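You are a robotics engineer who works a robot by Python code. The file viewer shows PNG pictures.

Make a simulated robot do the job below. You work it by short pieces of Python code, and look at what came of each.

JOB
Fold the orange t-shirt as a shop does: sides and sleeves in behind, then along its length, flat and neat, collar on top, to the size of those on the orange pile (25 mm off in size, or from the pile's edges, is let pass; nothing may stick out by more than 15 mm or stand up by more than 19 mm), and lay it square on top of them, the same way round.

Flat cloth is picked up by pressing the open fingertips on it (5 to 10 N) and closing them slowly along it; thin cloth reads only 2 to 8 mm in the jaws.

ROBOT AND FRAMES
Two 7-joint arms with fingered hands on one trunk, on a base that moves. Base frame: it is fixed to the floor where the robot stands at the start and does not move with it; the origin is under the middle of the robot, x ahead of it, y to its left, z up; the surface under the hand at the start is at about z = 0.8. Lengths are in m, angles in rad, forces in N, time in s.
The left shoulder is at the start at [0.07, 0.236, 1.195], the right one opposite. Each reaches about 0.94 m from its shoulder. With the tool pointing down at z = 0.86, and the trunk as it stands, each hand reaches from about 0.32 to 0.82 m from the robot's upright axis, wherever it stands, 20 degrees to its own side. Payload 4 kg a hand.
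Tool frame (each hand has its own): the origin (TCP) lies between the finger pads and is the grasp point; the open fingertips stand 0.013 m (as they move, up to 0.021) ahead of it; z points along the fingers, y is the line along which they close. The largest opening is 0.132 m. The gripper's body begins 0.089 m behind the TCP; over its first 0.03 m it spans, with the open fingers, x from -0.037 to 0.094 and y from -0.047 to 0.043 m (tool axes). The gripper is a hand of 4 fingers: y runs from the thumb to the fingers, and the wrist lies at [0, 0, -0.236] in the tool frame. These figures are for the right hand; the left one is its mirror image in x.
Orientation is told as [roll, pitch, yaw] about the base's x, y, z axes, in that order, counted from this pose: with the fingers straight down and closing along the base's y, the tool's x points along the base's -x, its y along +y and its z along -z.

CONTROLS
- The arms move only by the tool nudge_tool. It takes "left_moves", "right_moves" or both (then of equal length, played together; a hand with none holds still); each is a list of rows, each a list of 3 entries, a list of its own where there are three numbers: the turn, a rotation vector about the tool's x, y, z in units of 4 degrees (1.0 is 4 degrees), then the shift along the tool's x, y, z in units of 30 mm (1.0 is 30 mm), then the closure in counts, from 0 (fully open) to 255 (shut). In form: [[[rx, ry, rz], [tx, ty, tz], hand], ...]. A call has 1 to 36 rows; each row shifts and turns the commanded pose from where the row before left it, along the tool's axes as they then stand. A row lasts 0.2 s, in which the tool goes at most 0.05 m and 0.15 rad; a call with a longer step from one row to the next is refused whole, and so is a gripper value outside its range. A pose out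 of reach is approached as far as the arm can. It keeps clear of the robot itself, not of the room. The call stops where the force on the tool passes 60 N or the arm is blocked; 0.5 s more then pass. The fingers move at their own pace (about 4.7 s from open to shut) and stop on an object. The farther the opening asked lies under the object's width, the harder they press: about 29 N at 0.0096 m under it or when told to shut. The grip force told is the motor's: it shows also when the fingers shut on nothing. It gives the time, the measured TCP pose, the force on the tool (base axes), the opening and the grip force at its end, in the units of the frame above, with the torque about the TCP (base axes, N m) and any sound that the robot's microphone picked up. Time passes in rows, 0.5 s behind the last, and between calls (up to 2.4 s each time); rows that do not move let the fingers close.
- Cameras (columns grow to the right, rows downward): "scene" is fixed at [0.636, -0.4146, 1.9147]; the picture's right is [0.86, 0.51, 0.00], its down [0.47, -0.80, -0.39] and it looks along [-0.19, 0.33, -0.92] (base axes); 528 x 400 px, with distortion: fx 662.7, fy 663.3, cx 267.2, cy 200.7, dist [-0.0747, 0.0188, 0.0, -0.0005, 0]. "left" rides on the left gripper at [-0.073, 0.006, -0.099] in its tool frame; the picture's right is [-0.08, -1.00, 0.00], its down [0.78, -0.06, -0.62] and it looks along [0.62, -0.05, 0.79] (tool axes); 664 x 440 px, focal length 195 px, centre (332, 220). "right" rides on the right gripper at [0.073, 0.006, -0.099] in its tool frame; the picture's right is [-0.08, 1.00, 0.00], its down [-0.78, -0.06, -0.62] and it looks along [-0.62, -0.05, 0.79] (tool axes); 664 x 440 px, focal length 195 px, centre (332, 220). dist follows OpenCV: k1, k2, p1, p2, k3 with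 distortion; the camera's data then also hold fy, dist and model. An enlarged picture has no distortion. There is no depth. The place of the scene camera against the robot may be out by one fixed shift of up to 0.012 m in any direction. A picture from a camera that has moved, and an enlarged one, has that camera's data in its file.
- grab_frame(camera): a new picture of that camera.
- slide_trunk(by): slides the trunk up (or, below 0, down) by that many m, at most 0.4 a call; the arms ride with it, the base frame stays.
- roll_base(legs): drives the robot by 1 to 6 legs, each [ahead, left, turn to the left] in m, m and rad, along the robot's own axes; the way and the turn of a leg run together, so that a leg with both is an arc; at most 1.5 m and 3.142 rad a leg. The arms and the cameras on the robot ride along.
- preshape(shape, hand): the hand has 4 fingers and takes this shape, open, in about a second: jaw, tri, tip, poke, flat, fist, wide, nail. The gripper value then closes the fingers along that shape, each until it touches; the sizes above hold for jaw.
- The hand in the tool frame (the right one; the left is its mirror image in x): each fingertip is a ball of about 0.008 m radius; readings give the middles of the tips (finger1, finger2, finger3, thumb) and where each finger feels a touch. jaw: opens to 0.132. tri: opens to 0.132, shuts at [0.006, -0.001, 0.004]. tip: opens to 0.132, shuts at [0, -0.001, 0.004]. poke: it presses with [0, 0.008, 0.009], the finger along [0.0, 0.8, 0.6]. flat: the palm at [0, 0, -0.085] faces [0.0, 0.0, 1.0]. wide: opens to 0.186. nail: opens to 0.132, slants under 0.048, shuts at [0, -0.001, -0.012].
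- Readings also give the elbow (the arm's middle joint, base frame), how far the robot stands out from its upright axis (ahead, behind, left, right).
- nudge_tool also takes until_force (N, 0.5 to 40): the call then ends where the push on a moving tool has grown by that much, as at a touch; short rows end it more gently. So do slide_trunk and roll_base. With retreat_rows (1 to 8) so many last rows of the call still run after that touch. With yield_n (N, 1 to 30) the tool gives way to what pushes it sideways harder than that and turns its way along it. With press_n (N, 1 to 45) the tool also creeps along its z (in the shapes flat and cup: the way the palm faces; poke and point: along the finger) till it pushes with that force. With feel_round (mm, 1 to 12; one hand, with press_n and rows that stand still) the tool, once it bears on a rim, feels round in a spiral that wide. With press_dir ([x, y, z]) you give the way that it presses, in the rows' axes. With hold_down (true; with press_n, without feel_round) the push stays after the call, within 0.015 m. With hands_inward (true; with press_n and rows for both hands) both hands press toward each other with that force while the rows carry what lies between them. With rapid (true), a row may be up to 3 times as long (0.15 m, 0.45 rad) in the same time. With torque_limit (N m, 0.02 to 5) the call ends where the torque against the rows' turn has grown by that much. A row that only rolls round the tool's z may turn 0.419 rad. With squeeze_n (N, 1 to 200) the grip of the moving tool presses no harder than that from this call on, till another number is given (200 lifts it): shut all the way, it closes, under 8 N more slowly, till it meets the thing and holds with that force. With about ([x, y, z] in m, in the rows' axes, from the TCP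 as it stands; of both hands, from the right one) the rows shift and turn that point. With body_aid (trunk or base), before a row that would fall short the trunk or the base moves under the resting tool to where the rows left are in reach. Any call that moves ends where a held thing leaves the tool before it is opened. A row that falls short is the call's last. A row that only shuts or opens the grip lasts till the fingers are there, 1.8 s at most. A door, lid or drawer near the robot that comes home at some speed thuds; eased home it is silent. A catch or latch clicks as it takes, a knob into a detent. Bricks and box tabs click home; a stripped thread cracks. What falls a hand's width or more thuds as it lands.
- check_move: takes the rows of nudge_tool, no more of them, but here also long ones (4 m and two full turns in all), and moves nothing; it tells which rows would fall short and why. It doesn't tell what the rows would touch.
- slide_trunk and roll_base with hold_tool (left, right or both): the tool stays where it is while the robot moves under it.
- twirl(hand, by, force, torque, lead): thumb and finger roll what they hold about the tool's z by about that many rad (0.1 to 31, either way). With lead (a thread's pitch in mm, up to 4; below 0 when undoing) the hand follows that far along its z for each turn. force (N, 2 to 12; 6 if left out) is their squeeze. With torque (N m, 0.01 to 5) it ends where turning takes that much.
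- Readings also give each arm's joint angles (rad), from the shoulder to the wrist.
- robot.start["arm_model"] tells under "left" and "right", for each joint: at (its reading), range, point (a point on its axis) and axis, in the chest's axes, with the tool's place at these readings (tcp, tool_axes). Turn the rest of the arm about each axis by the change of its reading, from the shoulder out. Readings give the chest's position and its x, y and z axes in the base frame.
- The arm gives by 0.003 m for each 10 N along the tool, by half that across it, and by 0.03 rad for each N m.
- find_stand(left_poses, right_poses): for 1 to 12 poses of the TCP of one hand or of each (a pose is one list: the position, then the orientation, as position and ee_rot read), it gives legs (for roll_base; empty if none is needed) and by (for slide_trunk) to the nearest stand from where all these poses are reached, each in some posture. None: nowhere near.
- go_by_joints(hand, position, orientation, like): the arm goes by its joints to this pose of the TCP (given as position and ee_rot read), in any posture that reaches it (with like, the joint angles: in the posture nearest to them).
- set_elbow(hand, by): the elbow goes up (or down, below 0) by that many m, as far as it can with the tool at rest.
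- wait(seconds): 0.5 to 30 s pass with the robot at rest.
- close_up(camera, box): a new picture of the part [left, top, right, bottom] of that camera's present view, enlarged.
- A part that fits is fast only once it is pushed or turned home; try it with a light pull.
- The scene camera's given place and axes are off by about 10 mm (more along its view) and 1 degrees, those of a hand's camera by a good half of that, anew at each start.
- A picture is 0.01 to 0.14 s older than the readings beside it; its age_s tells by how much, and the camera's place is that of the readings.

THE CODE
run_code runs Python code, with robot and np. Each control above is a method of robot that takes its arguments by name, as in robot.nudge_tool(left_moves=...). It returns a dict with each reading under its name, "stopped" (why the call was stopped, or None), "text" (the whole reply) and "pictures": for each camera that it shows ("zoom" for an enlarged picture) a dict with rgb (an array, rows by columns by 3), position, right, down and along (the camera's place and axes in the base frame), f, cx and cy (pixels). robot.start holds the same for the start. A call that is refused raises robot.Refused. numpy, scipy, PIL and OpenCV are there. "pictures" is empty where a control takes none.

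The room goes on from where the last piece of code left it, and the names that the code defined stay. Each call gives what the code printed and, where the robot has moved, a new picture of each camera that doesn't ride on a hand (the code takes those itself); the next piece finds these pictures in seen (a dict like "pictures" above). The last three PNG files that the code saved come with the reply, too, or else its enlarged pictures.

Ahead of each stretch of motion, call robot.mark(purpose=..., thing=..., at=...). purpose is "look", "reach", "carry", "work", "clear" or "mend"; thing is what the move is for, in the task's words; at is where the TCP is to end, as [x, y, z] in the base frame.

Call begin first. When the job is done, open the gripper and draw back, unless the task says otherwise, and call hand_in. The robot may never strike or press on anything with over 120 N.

Request:
begin()

```text
The code runs in /workdir/runs/start0.
t: 0.0
left_position: [0.4849, 0.0525, 1.0904]
left_ee_rot: [0.003, 0.0, 0.002]
left_wrist_force: [0.0, 0.0, 0.0]
left_torque: [0.0, 0.0, 0.0]
left_opening: 0.1319
left_grip_force: 0.1
left_shape: jaw
left_fingertips: [[-0.0234, 0.0736, 0.0052], [-0.0005, 0.0745, 0.0055], [0.0231, 0.0743, 0.0052], [0.0006, -0.0758, 0.0043]]
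left_joint angles: [2.386, 0.269, -1.997, 1.772, -1.237, 0.726, -1.684]
left_elbow: [0.3141, 0.3, 1.4348]
right_position: [0.5158, -0.3146, 1.0618]
right_ee_rot: [0.003, 0.01, -0.004]
right_wrist_force: [0.0, 0.0, 0.0]
right_torque: [0.0, 0.0, 0.0]
right_opening: 0.1319
right_grip_force: 0.0
right_shape: jaw
right_fingertips: [[0.0225, 0.0742, 0.0052], [-0.0006, 0.0738, 0.0045], [-0.024, 0.0741, 0.0052], [0.0, -0.0753, 0.0038]]
right_joint angles: [-0.648, 2.417, 0.77, 1.78, -1.342, 0.614, 0.857]
right_elbow: [0.254, -0.449, 1.4001]
trunk travel left (down, up): [-0.674, 0.266]
robot x, y, heading: [-0.0019, 0.0021, 0.003]
stands out: [0.58, 0.29, 0.37, 0.53]
chest position: [0.0041, -0.0011, 1.1943]
chest axes: [[1.0, 0.0, -0.0034], [0.0, 1.0, 0.0009], [0.0034, -0.0009, 1.0]]
at 0 s; pictures: scene
```

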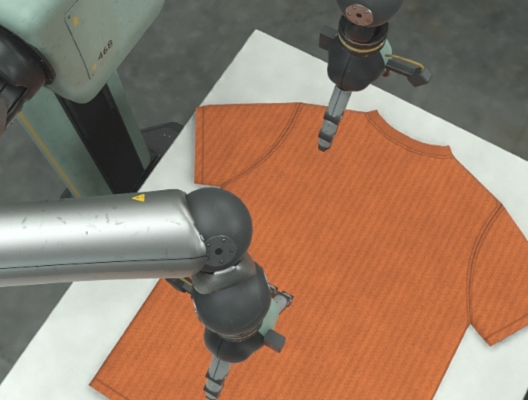

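```python
from PIL import Image
import cv2, json
print(robot.start.keys())
for k,v in robot.start.items():
    if k not in('pictures','text'): print(k, v)
P={}
for c in ['scene','left','right']:
    r=robot.grab_frame(camera=c)
    p=r['pictures'][c]; P[c]=p
    print(c,{k:v for k,v in p.items() if k!='rgb'})
    im=Image.fromarray(p['rgb']); im=im.resize((im.width*2,im.height*2),Image.LANCZOS); im.save(f'{c}.png')
```

```text
dict_keys(['stopped', 'text', 't', 'left_position', 'left_ee_rot', 'left_wrist_force', 'left_torque', 'left_opening', 'left_grip_force', 'left_shape', 'left_fingertips', 'left_joint angles', 'left_elbow', 'right_position', 'right_ee_rot', 'right_wrist_force', 'right_torque', 'right_opening', 'right_grip_force', 'right_shape', 'right_fingertips', 'right_joint angles', 'right_elbow', 'trunk travel left (down, up)', 'robot x, y, heading', 'stands out', 'chest position', 'chest axes', 'pictures', 'arm_model'])
stopped None
t 0.0
left_position [0.4849, 0.0525, 1.0904]
left_ee_rot [0.003, 0.0, 0.002]
left_wrist_force [0.0, 0.0, 0.0]
left_torque [0.0, 0.0, 0.0]
left_opening 0.1319
left_grip_force 0.1
left_shape jaw
left_fingertips [[-0.0234, 0.0736, 0.0052], [-0.0005, 0.0745, 0.0055], [0.0231, 0.0743, 0.0052], [0.0006, -0.0758, 0.0043]]
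left_joint angles [2.386, 0.269, -1.997, 1.772, -1.237, 0.726, -1.684]
left_elbow [0.3141, 0.3, 1.4348]
right_position [0.5158, -0.3146, 1.0618]
right_ee_rot [0.003, 0.01, -0.004]
right_wrist_force [0.0, 0.0, 0.0]
right_torque [0.0, 0.0, 0.0]
right_opening 0.1319
right_grip_force 0.0
right_shape jaw
right_fingertips [[0.0225, 0.0742, 0.0052], [-0.0006, 0.0738, 0.0045], [-0.024, 0.0741, 0.0052], [0.0, -0.0753, 0.0038]]
right_joint angles [-0.648, 2.417, 0.77, 1.78, -1.342, 0.614, 0.857]
right_elbow [0.254, -0.449, 1.4001]
trunk travel left (down, up) [-0.674, 0.266]
robot x, y, heading [-0.0019, 0.0021, 0.003]
stands out [0.58, 0.29, 0.37, 0.53]
chest position [0.0041, -0.0011, 1.1943]
chest axes [[1.0, 0.0, -0.0034], [0.0, 1.0, 0.0009], [0.0034, -0.0009, 1.0]]
arm_model {'left': {'at': [2.38674, 0.26791, -1.99735, 1.77168, -1.23779, 0.72658, -1.68477], 'range': [[-1.15192, 2.96706], [-0.40143, 2.56563], [-2.56563, 2.56563], [0.03491, 2.51327], [-1.46608, 1.46608], [-2.00713, 2.00713], [-3.00197, 3.00197]], 'point': [[0.0659, 0.1633, 0.0004], [0.0659, 0.2366, 0.0003], [0.1345, 0.2642, 0.0737], [0.3093, 0.3012, 0.2416], [0.4238, 0.048, 0.1943], [0.476, 0.0541, 0.136], [0.4763, 0.0542, 0.081]], 'axis': [[0.0, -1.0, 0.0009], [-0.7307, 0.0006, 0.6827], [-0.6584, -0.2654, -0.7044], [0.5904, 0.3983, -0.702], [-0.7383, -0.0849, -0.6691], [-0.1152, 0.9933, 0.0011], [-0.0063, -0.0019, 1.0]], 'slides': [False, False, False, False, False, False, False], 'tcp': [0.4775, 0.0545, -0.1004], 'tool_axes': [[-1.0, -0.0015, -0.0063], [-0.0015, 1.0, 0.0018], [0.0063, 0.0019, -1.0]]}, 'right': {'at': [-0.64822, 2.41815, 0.76986, 1.78041, -1.34163, 0.61366, 0.85748], 'range': [[-1.15192, 2.96706], [-0.40143, 2.56563], [-2.56563, 2.56563], [0.03491, 2.51327], [-1.46608, 1.46608], [-2.00713, 2.00713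], [-3.00197, 3.00197]], 'point': [[0.0659, -0.1612, 0.0007], [0.0659, -0.2344, 0.0007], [0.1129, -0.3034, 0.0632], [0.2491, -0.4478, 0.207], [0.4754, -0.2832, 0.1726], [0.5092, -0.3128, 0.1083], [0.5091, -0.3128, 0.0533]], 'axis': [[0.0, -1.0, 0.0009], [-0.7993, 0.0005, 0.601], [0.4505, -0.6614, 0.5997], [-0.2706, 0.5389, 0.7977], [0.6176, -0.5384, 0.5733], [0.6576, 0.7533, -0.001], [-0.0031, 0.0013, -1.0]], 'slides': [False, False, False, False, False, False, False], 'tcp': [0.5085, -0.3125, -0.1281], 'tool_axes': [[-1.0, 0.0044, 0.0031], [0.0044, 1.0, 0.0013], [-0.0031, 0.0013, -1.0]]}}
scene {'position': array([ 0.636 , -0.4146,  1.9147]), 'right': array([0.8624, 0.5062, 0.    ]), 'down': array([ 0.4672, -0.7959, -0.385 ]), 'along': array([-0.1949,  0.3321, -0.9229]), 'f': 662.7, 'cx': 267.2, 'cy': 200.7, 'fy': 663.3, 'dist': array([-0.0747,  0.0188,  0.    , -0.0005,  0.    ]), 'model': 'radial', 'age_s': 0.047}
left {'position': array([0.5587, 0.0573, 1.1891]), 'right': array([ 0.0795, -0.9968, -0.0056]), 'down': array([-0.7836, -0.066 ,  0.6178]), 'along': array([-0.6162, -0.0448, -0.7864]), 'f': 195.0, 'cx': 332.0, 'cy': 220.0, 'age_s': 0.031}
right {'position': array([ 0.4438, -0.3085,  1.1612]), 'right': array([0.0811, 0.9967, 0.0042]), 'down': array([ 0.7914, -0.067 ,  0.6076]), 'along': array([ 0.606 , -0.046 , -0.7941]), 'f': 195.0, 'cx': 332.0, 'cy': 220.0, 'age_s': 0.053}
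at 0 s; pictures: scene.png, left.png, right.png
```

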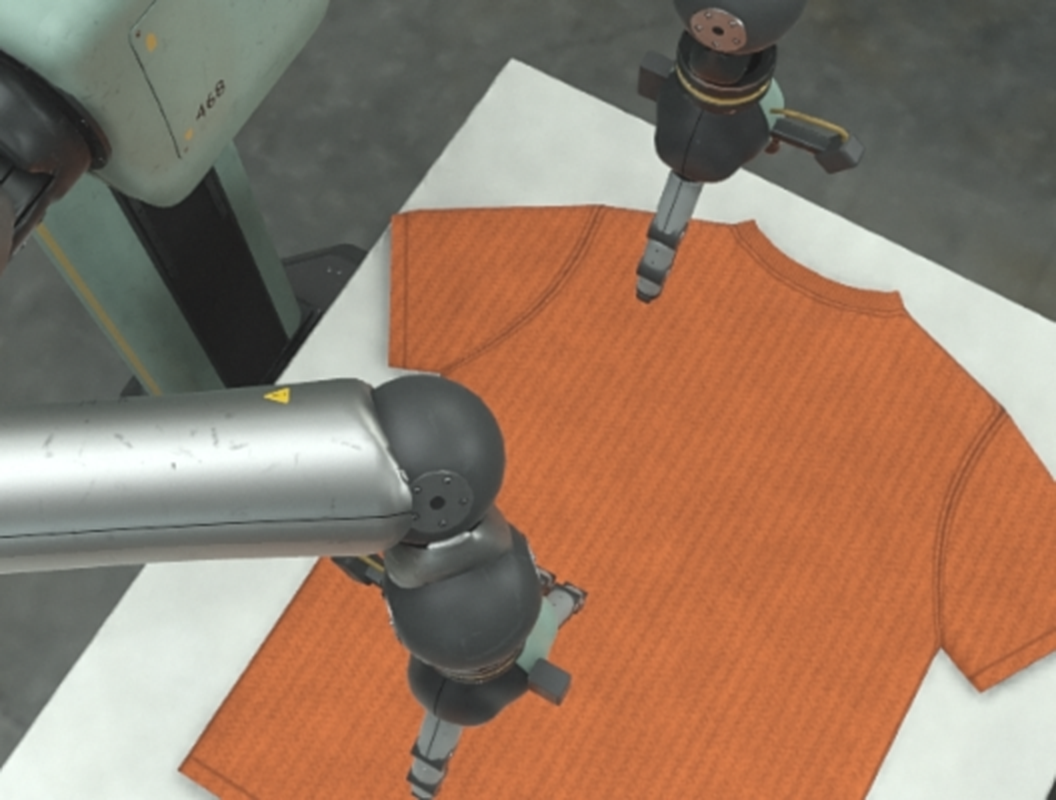

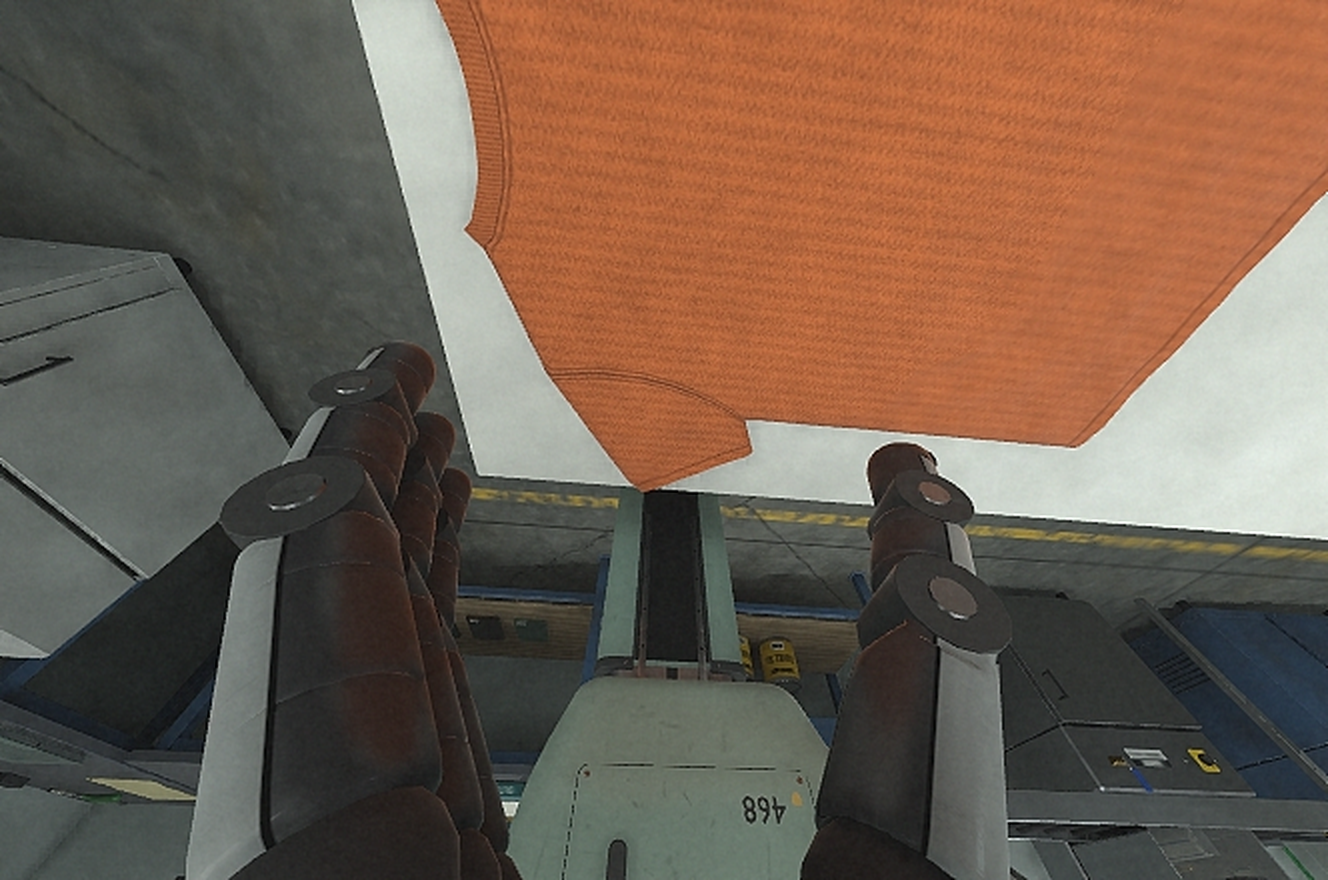

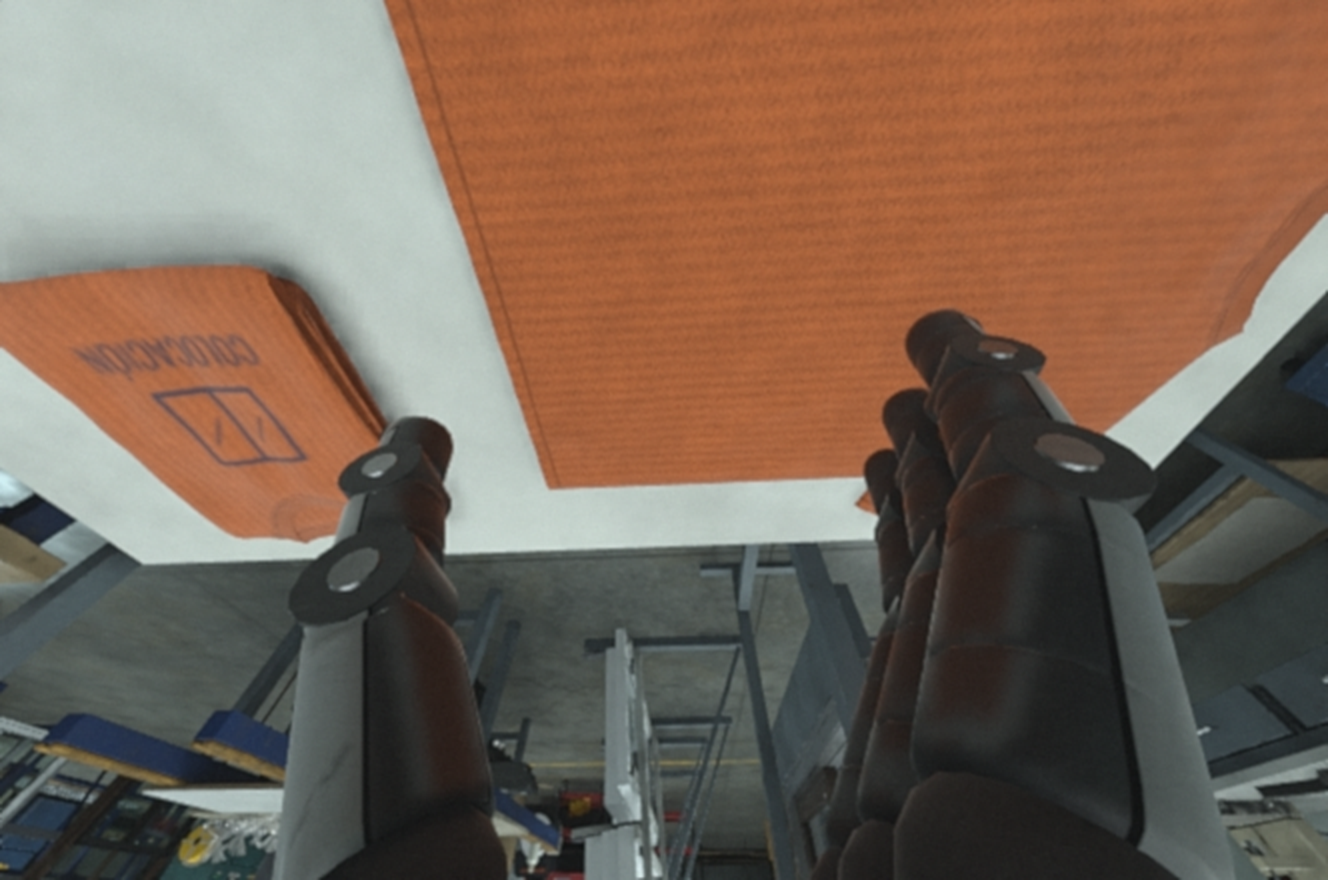

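```python
def proj(p,X):
    X=np.asarray(X,float); d=X-p['position']
    z=d@p['along']; x=(d@p['right'])/z; y=(d@p['down'])/z
    if 'dist' in p and p.get('dist') is not None:
        k1,k2,p1,p2,k3=p['dist']; r2=x*x+y*y
        rad=1+k1*r2+k2*r2**2+k3*r2**3
        x,y=x*rad+2*p1*x*y+p2*(r2+2*x*x), y*rad+p1*(r2+2*y*y)+2*p2*x*y
    return np.stack([p['cx']+p['f']*x,p['cy']+p.get('fy',p['f'])*y],-1),z
def ray(p,u,v):
    x=(u-p['cx'])/p['f']; y=(v-p['cy'])/p.get('fy',p['f'])
    if 'dist' in p and p.get('dist') is not None:
        K=np.eye(3); x,y=cv2.undistortPoints(np.array([[[x,y]]],float),K,np.array(p['dist'],float))[0,0]
    return p['along']+x*p['right']+y*p['down']
def bp(p,u,v,z=0.8):
    d=ray(p,u,v); t=(z-p['position'][2])/d[2]; return p['position']+t*d
def ortho(p,z=0.8,xr=(0.1,1.2),yr=(-1.1,0.4),res=0.00125,grid=0.1,name=None):
    # up = +x, left = +y
    xs=np.arange(xr[1],xr[0],-res); ys=np.arange(yr[1],yr[0],-res)
    Y,X=np.meshgrid(ys,xs); W=np.stack([X,Y,np.full_like(X,z)],-1)
    uv,zz=proj(p,W); uv[zz<0.02]=-10
    im=cv2.remap(np.ascontiguousarray(p['rgb']),uv[...,0].astype(np.float32),uv[...,1].astype(np.float32),cv2.INTER_CUBIC)
    if grid:
        o=im.copy()
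        for x in np.arange(np.ceil(xr[0]/grid)*grid,xr[1],grid):
            r=int(round((xr[1]-x)/res)); cv2.line(o,(0,r),(im.shape[1],r),(0,255,255),1); cv2.putText(im,f'{x:.2f}',(2,r-2),0,0.4,(0,0,255),1);cv2.putText(o,f'{x:.2f}',(2,r-2),0,0.4,(0,0,255),1)
        for y in np.arange(np.ceil(yr[0]/grid)*grid,yr[1],grid):
            c=int(round((yr[1]-y)/res)); cv2.line(o,(c,0),(c,im.shape[0]),(0,255,255),1); cv2.putText(im,f'{y:.2f}',(c+2,12),0,0.4,(0,0,255),1);cv2.putText(o,f'{y:.2f}',(c+2,12),0,0.4,(0,0,255),1)
        im=cv2.addWeighted(im,0.65,o,0.35,0)
    if name: Image.fromarray(im).save(name)
    return im
for c in P: ortho(P[c],name=f'o_{c}.png')
```

```text
at 0 s; pictures: o_scene.png, o_left.png, o_right.png
```

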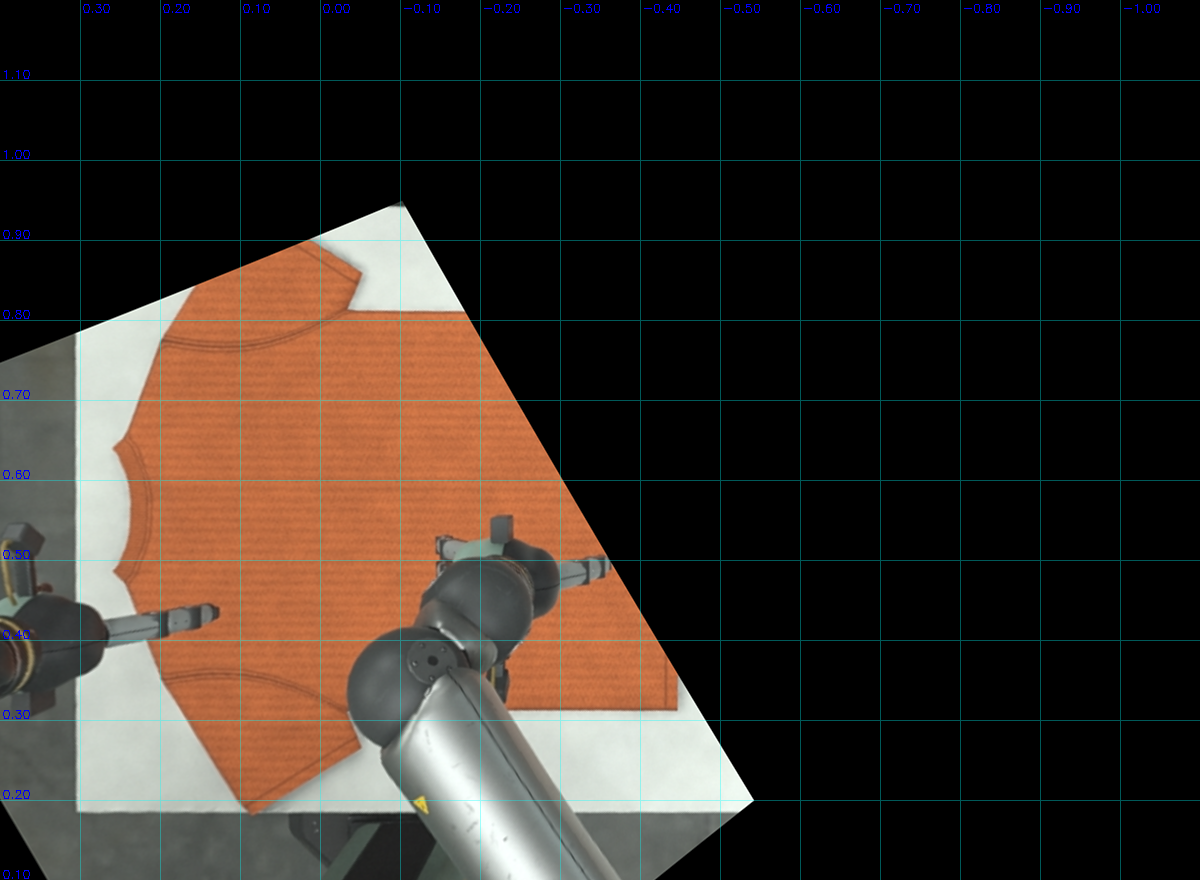

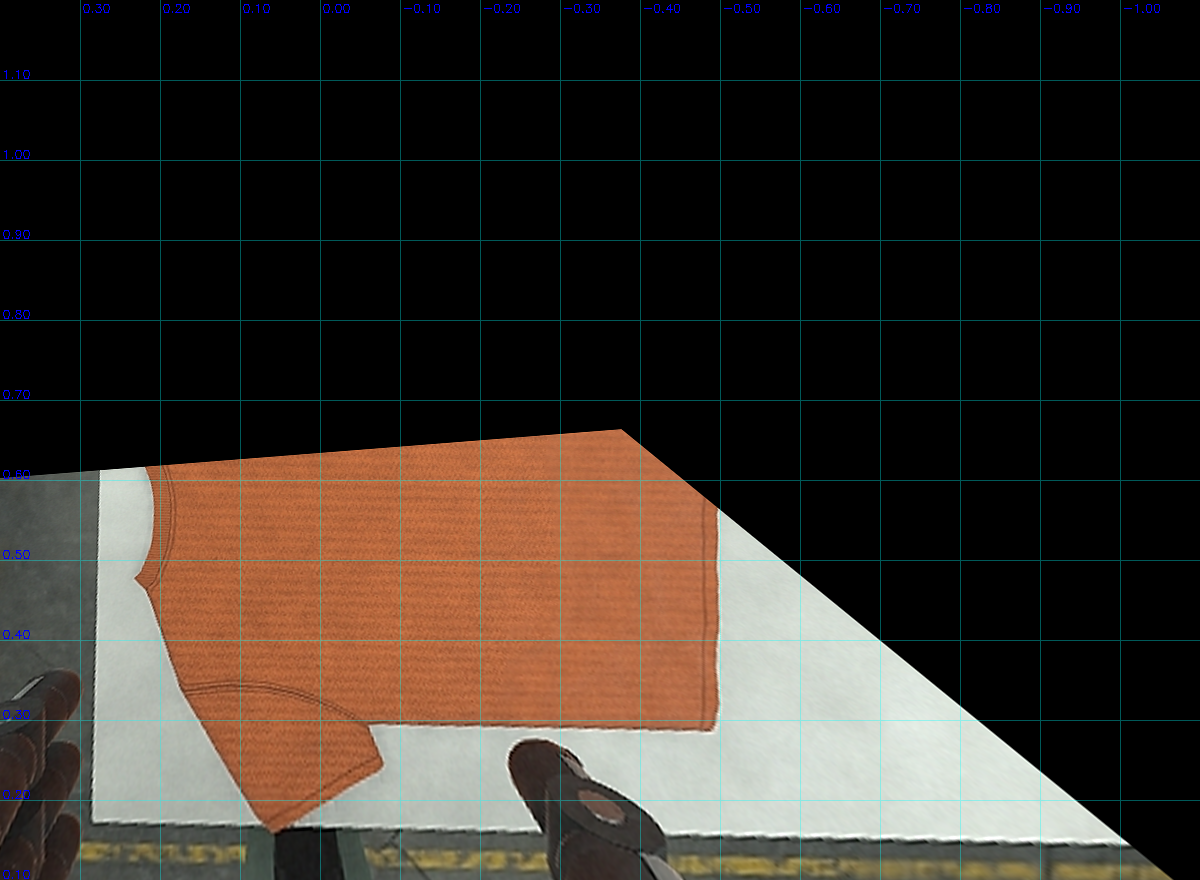

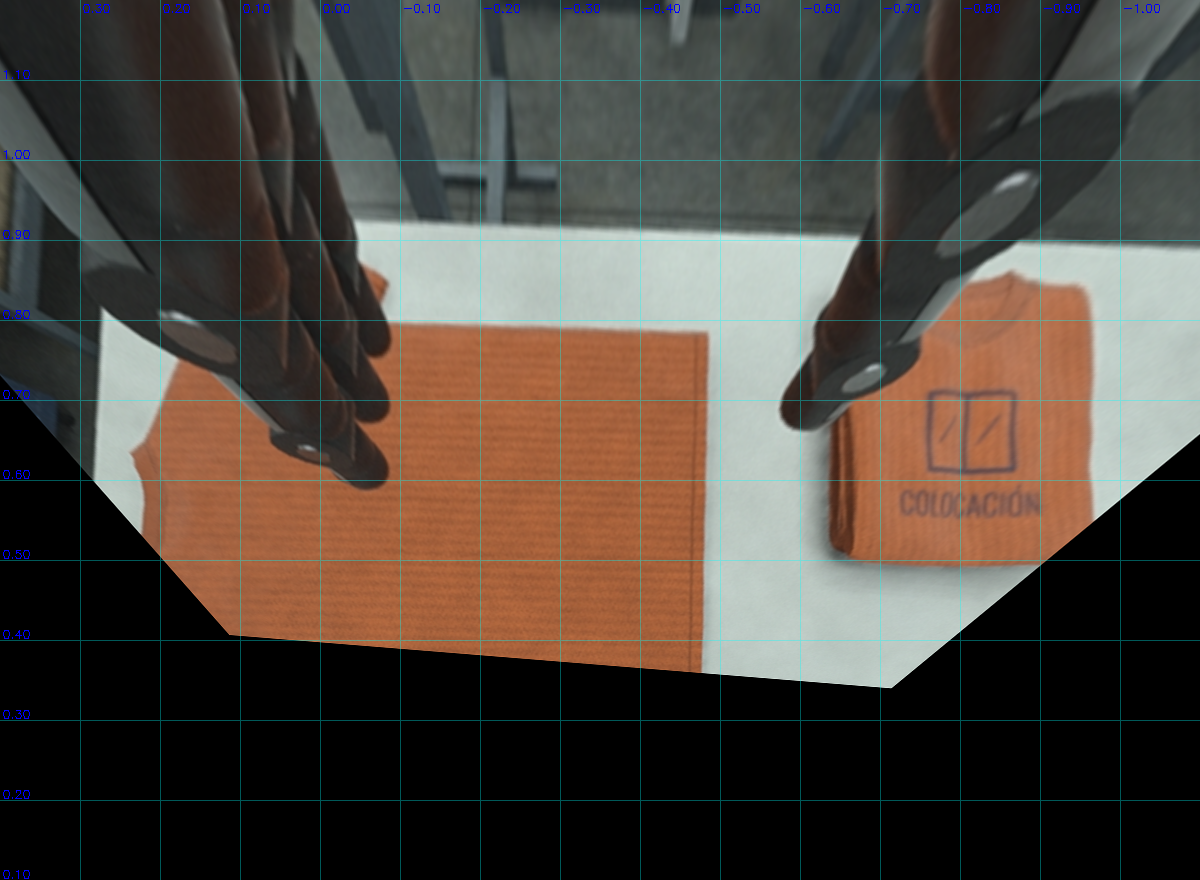

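```python
Z={}
r=robot.close_up(camera='right',box=[0,110,240,290]); Z['pile0']=r['pictures']['zoom']
print({k:(v.shape if k=='rgb' else v) for k,v in Z['pile0'].items()})
Image.fromarray(Z['pile0']['rgb']).save('z1.png')
r=robot.close_up(camera='right',box=[110,120,220,230]); Z['pile1']=r['pictures']['zoom']
Image.fromarray(Z['pile1']['rgb']).save('z2.png')
ortho(Z['pile0'],z=0.83,xr=(0.4,0.95),yr=(-1.05,-0.5),res=0.0006,grid=0.05,name='z3.png')
```

```text
{'position': array([ 0.4438, -0.3085,  1.1612]), 'right': array([0.0811, 0.9967, 0.0042]), 'down': array([ 0.7914, -0.067 ,  0.6076]), 'along': array([ 0.606 , -0.046 , -0.7941]), 'f': 476.6, 'cx': 811.6, 'cy': 268.9, 'age_s': 0.053, 'rgb': (440, 664, 3)}
at 0 s; pictures: z1.png, z2.png, z3.png
```

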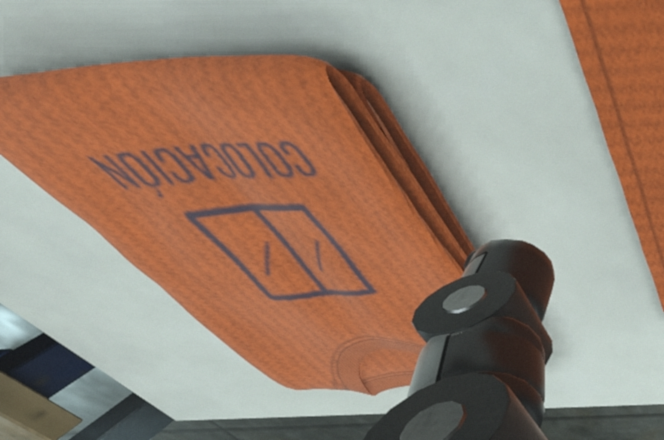

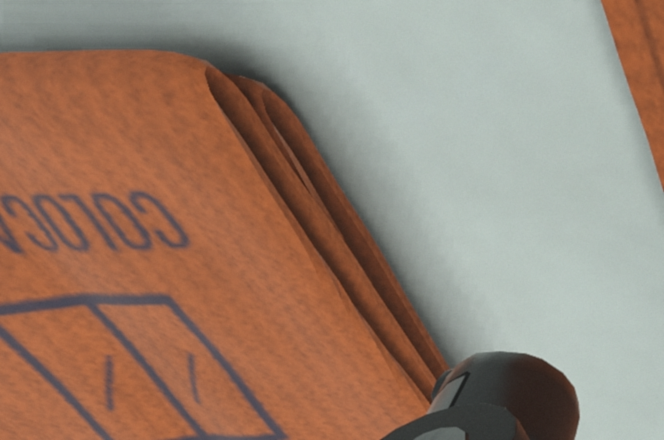

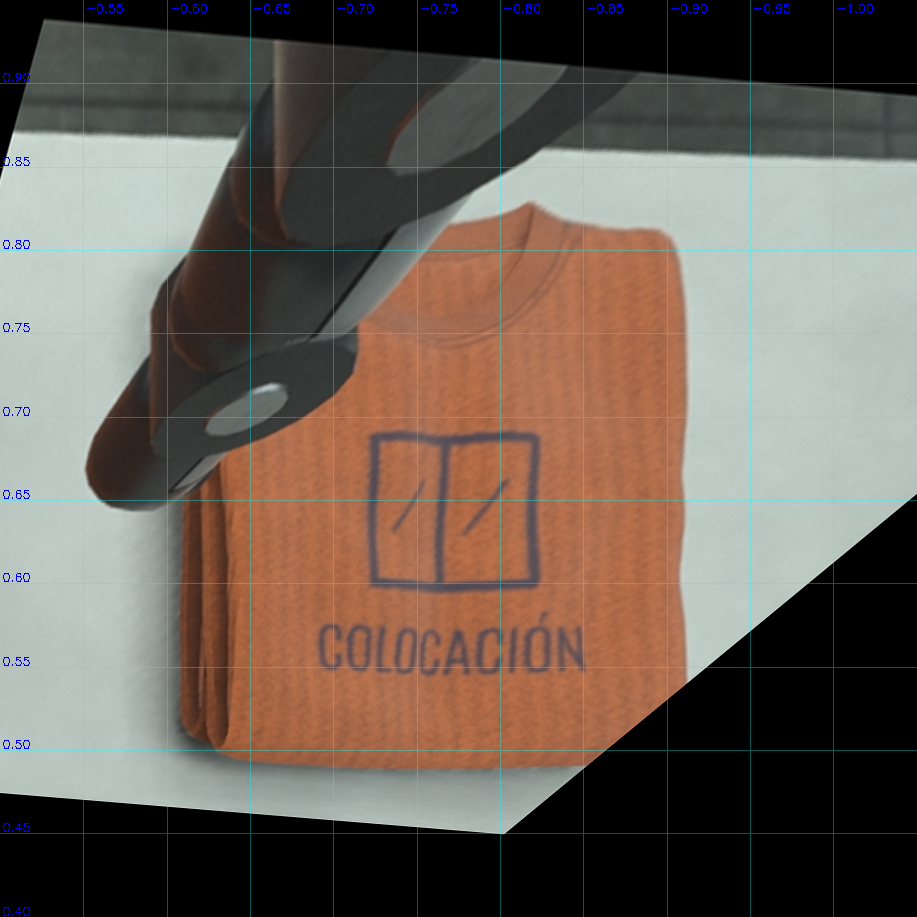

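```python
from scipy.spatial.transform import Rotation as Rot
R0=np.array([[-1,0,0],[0,1,0],[0,0,-1.]])
def Rof(rpy): return Rot.from_euler('xyz',rpy).as_matrix()@R0
def rpyof(R): return Rot.from_matrix(R@R0.T).as_euler('xyz')
S=robot.start
def tips(S,h): return np.array(S[h+'_position'])+np.array(S[h+'_fingertips'])@Rof(S[h+'_ee_rot']).T
def zoom(cam,box,name=None,pts=None,scale=2):
    p=robot.close_up(camera=cam,box=box)['pictures']['zoom']
    im=cv2.resize(p['rgb'],None,fx=scale,fy=scale,interpolation=cv2.INTER_CUBIC)
    if pts is not None:
        uv,z=proj(p,pts)
        for (u,v),zz in zip(uv,z):
            cv2.circle(im,(int((u+.5)*scale),int((v+.5)*scale)),int(p['f']*0.008/zz*scale),(0,255,0),1)
    if name: Image.fromarray(im).save(name)
    return p
T=np.vstack([tips(S,'left'),tips(S,'right')])
Z['sL']=zoom('scene',[280,40,440,160],'z1.png',T)
Z['sR']=zoom('scene',[160,270,332,400],'z2.png',T)
Z['sB']=zoom('scene',[0,0,264,200],'z3.png',T)
```

```text
at 0 s; pictures: z1.png, z2.png, z3.png
```

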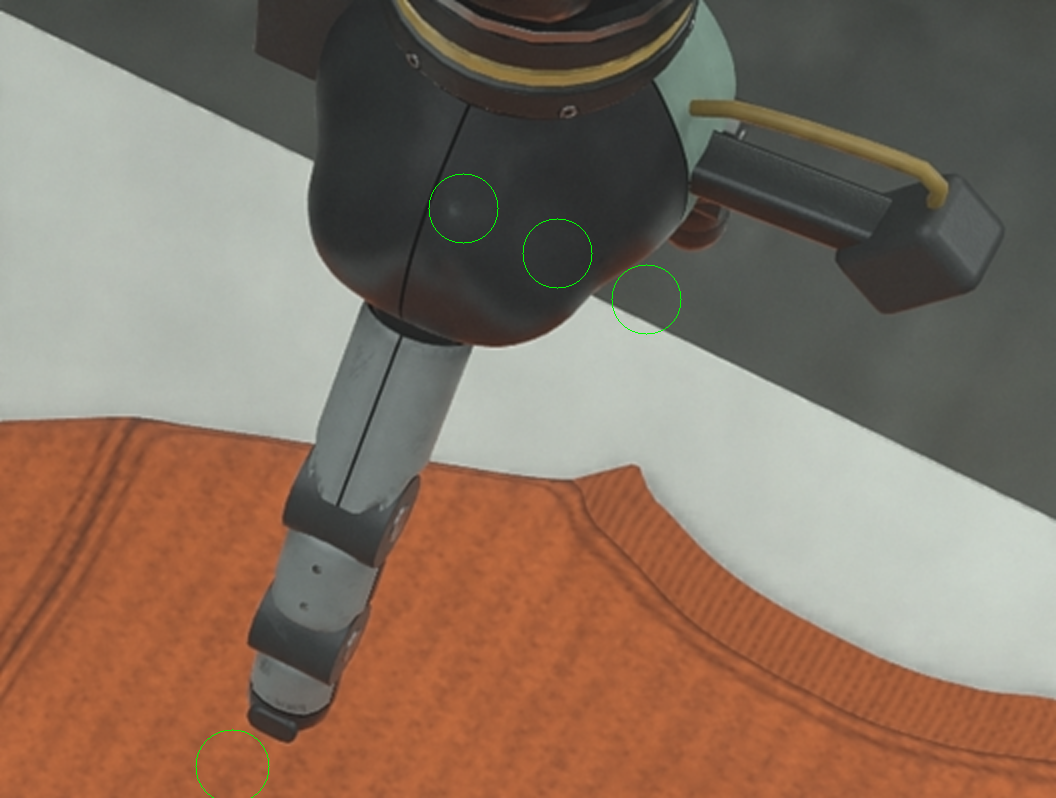

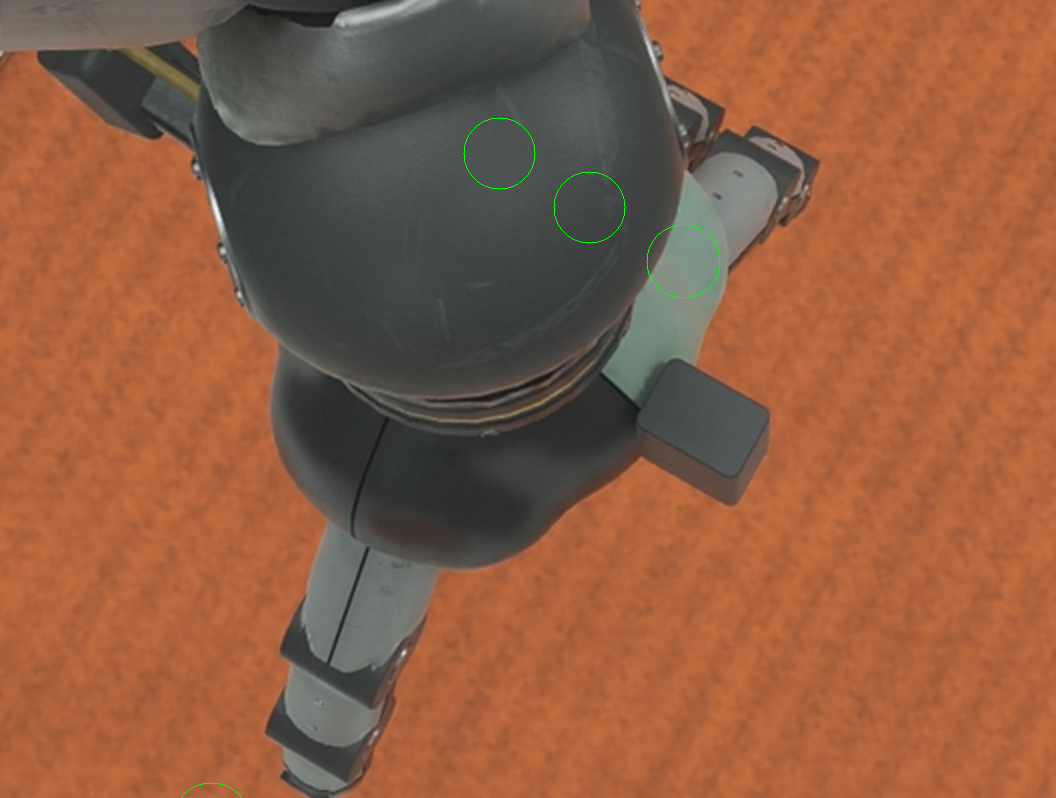

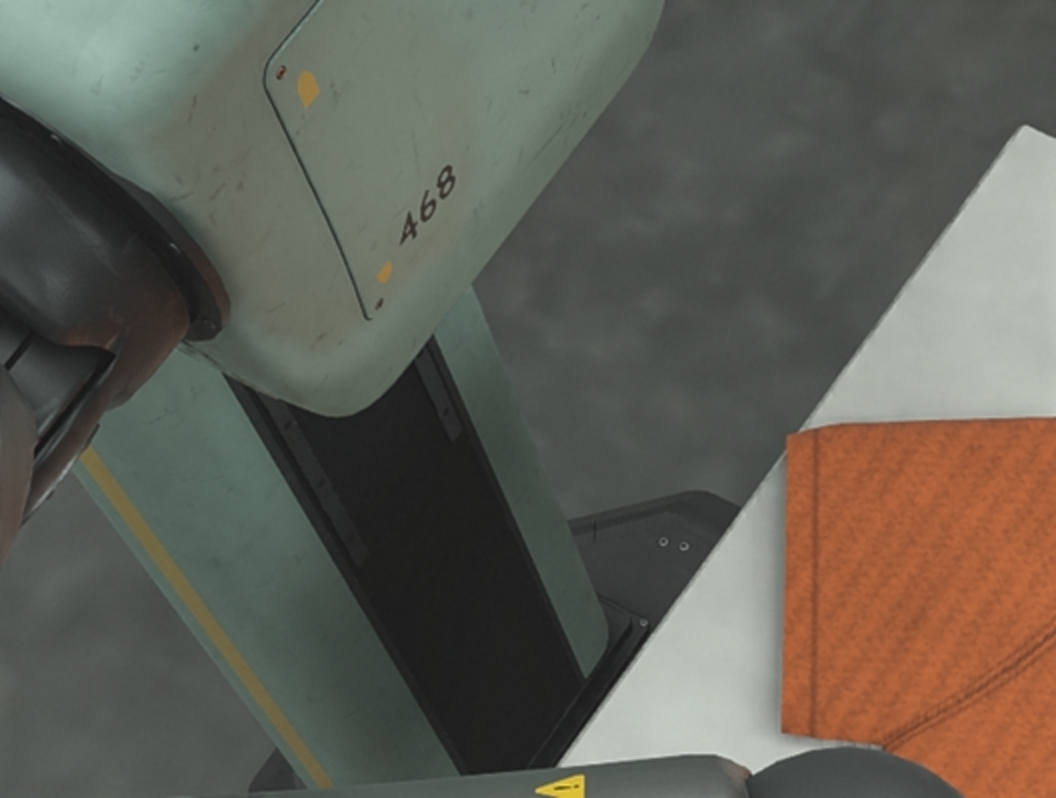

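```python
Z['lF']=zoom('left',[150,130,520,330],'z1.png',T[:4])
Z['rF']=zoom('right',[150,130,520,330],'z2.png',T[4:])
Z['lB']=zoom('left',[240,200,460,440],'z3.png',None)
for k in ['lF','rF','lB','sL','sR','sB']: print(k,{a:(v.shape if a=='rgb' else v) for a,v in Z[k].items() if a in('rgb','f','cx','cy','right','along')})
```

```text
lF {'right': array([ 0.0795, -0.9968, -0.0056]), 'along': array([-0.6162, -0.0448, -0.7864]), 'f': 349.9, 'cx': 326.6, 'cy': 202.1, 'rgb': (440, 664, 3)}
rF {'right': array([0.0811, 0.9967, 0.0042]), 'along': array([ 0.606 , -0.046 , -0.7941]), 'f': 349.9, 'cx': 326.6, 'cy': 202.1, 'rgb': (440, 664, 3)}
lB {'right': array([ 0.0795, -0.9968, -0.0056]), 'along': array([-0.6162, -0.0448, -0.7864]), 'f': 357.5, 'cx': 299.0, 'cy': 36.7, 'rgb': (440, 664, 3)}
sL {'right': array([0.8624, 0.5062, 0.    ]), 'along': array([-0.1949,  0.3321, -0.9229]), 'f': 2163.8, 'cx': -41.9, 'cy': 530.6, 'rgb': (399, 528, 3)}
sR {'right': array([0.8624, 0.5062, 0.    ]), 'along': array([-0.1949,  0.3321, -0.9229]), 'f': 2010.9, 'cx': 328.8, 'cy': -210.3, 'rgb': (399, 528, 3)}
sB {'right': array([0.8624, 0.5062, 0.    ]), 'along': array([-0.1949,  0.3321, -0.9229]), 'f': 1300.1, 'cx': 533.9, 'cy': 400.4, 'rgb': (399, 528, 3)}
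at 0 s; pictures: z1.png, z2.png, z3.png
```

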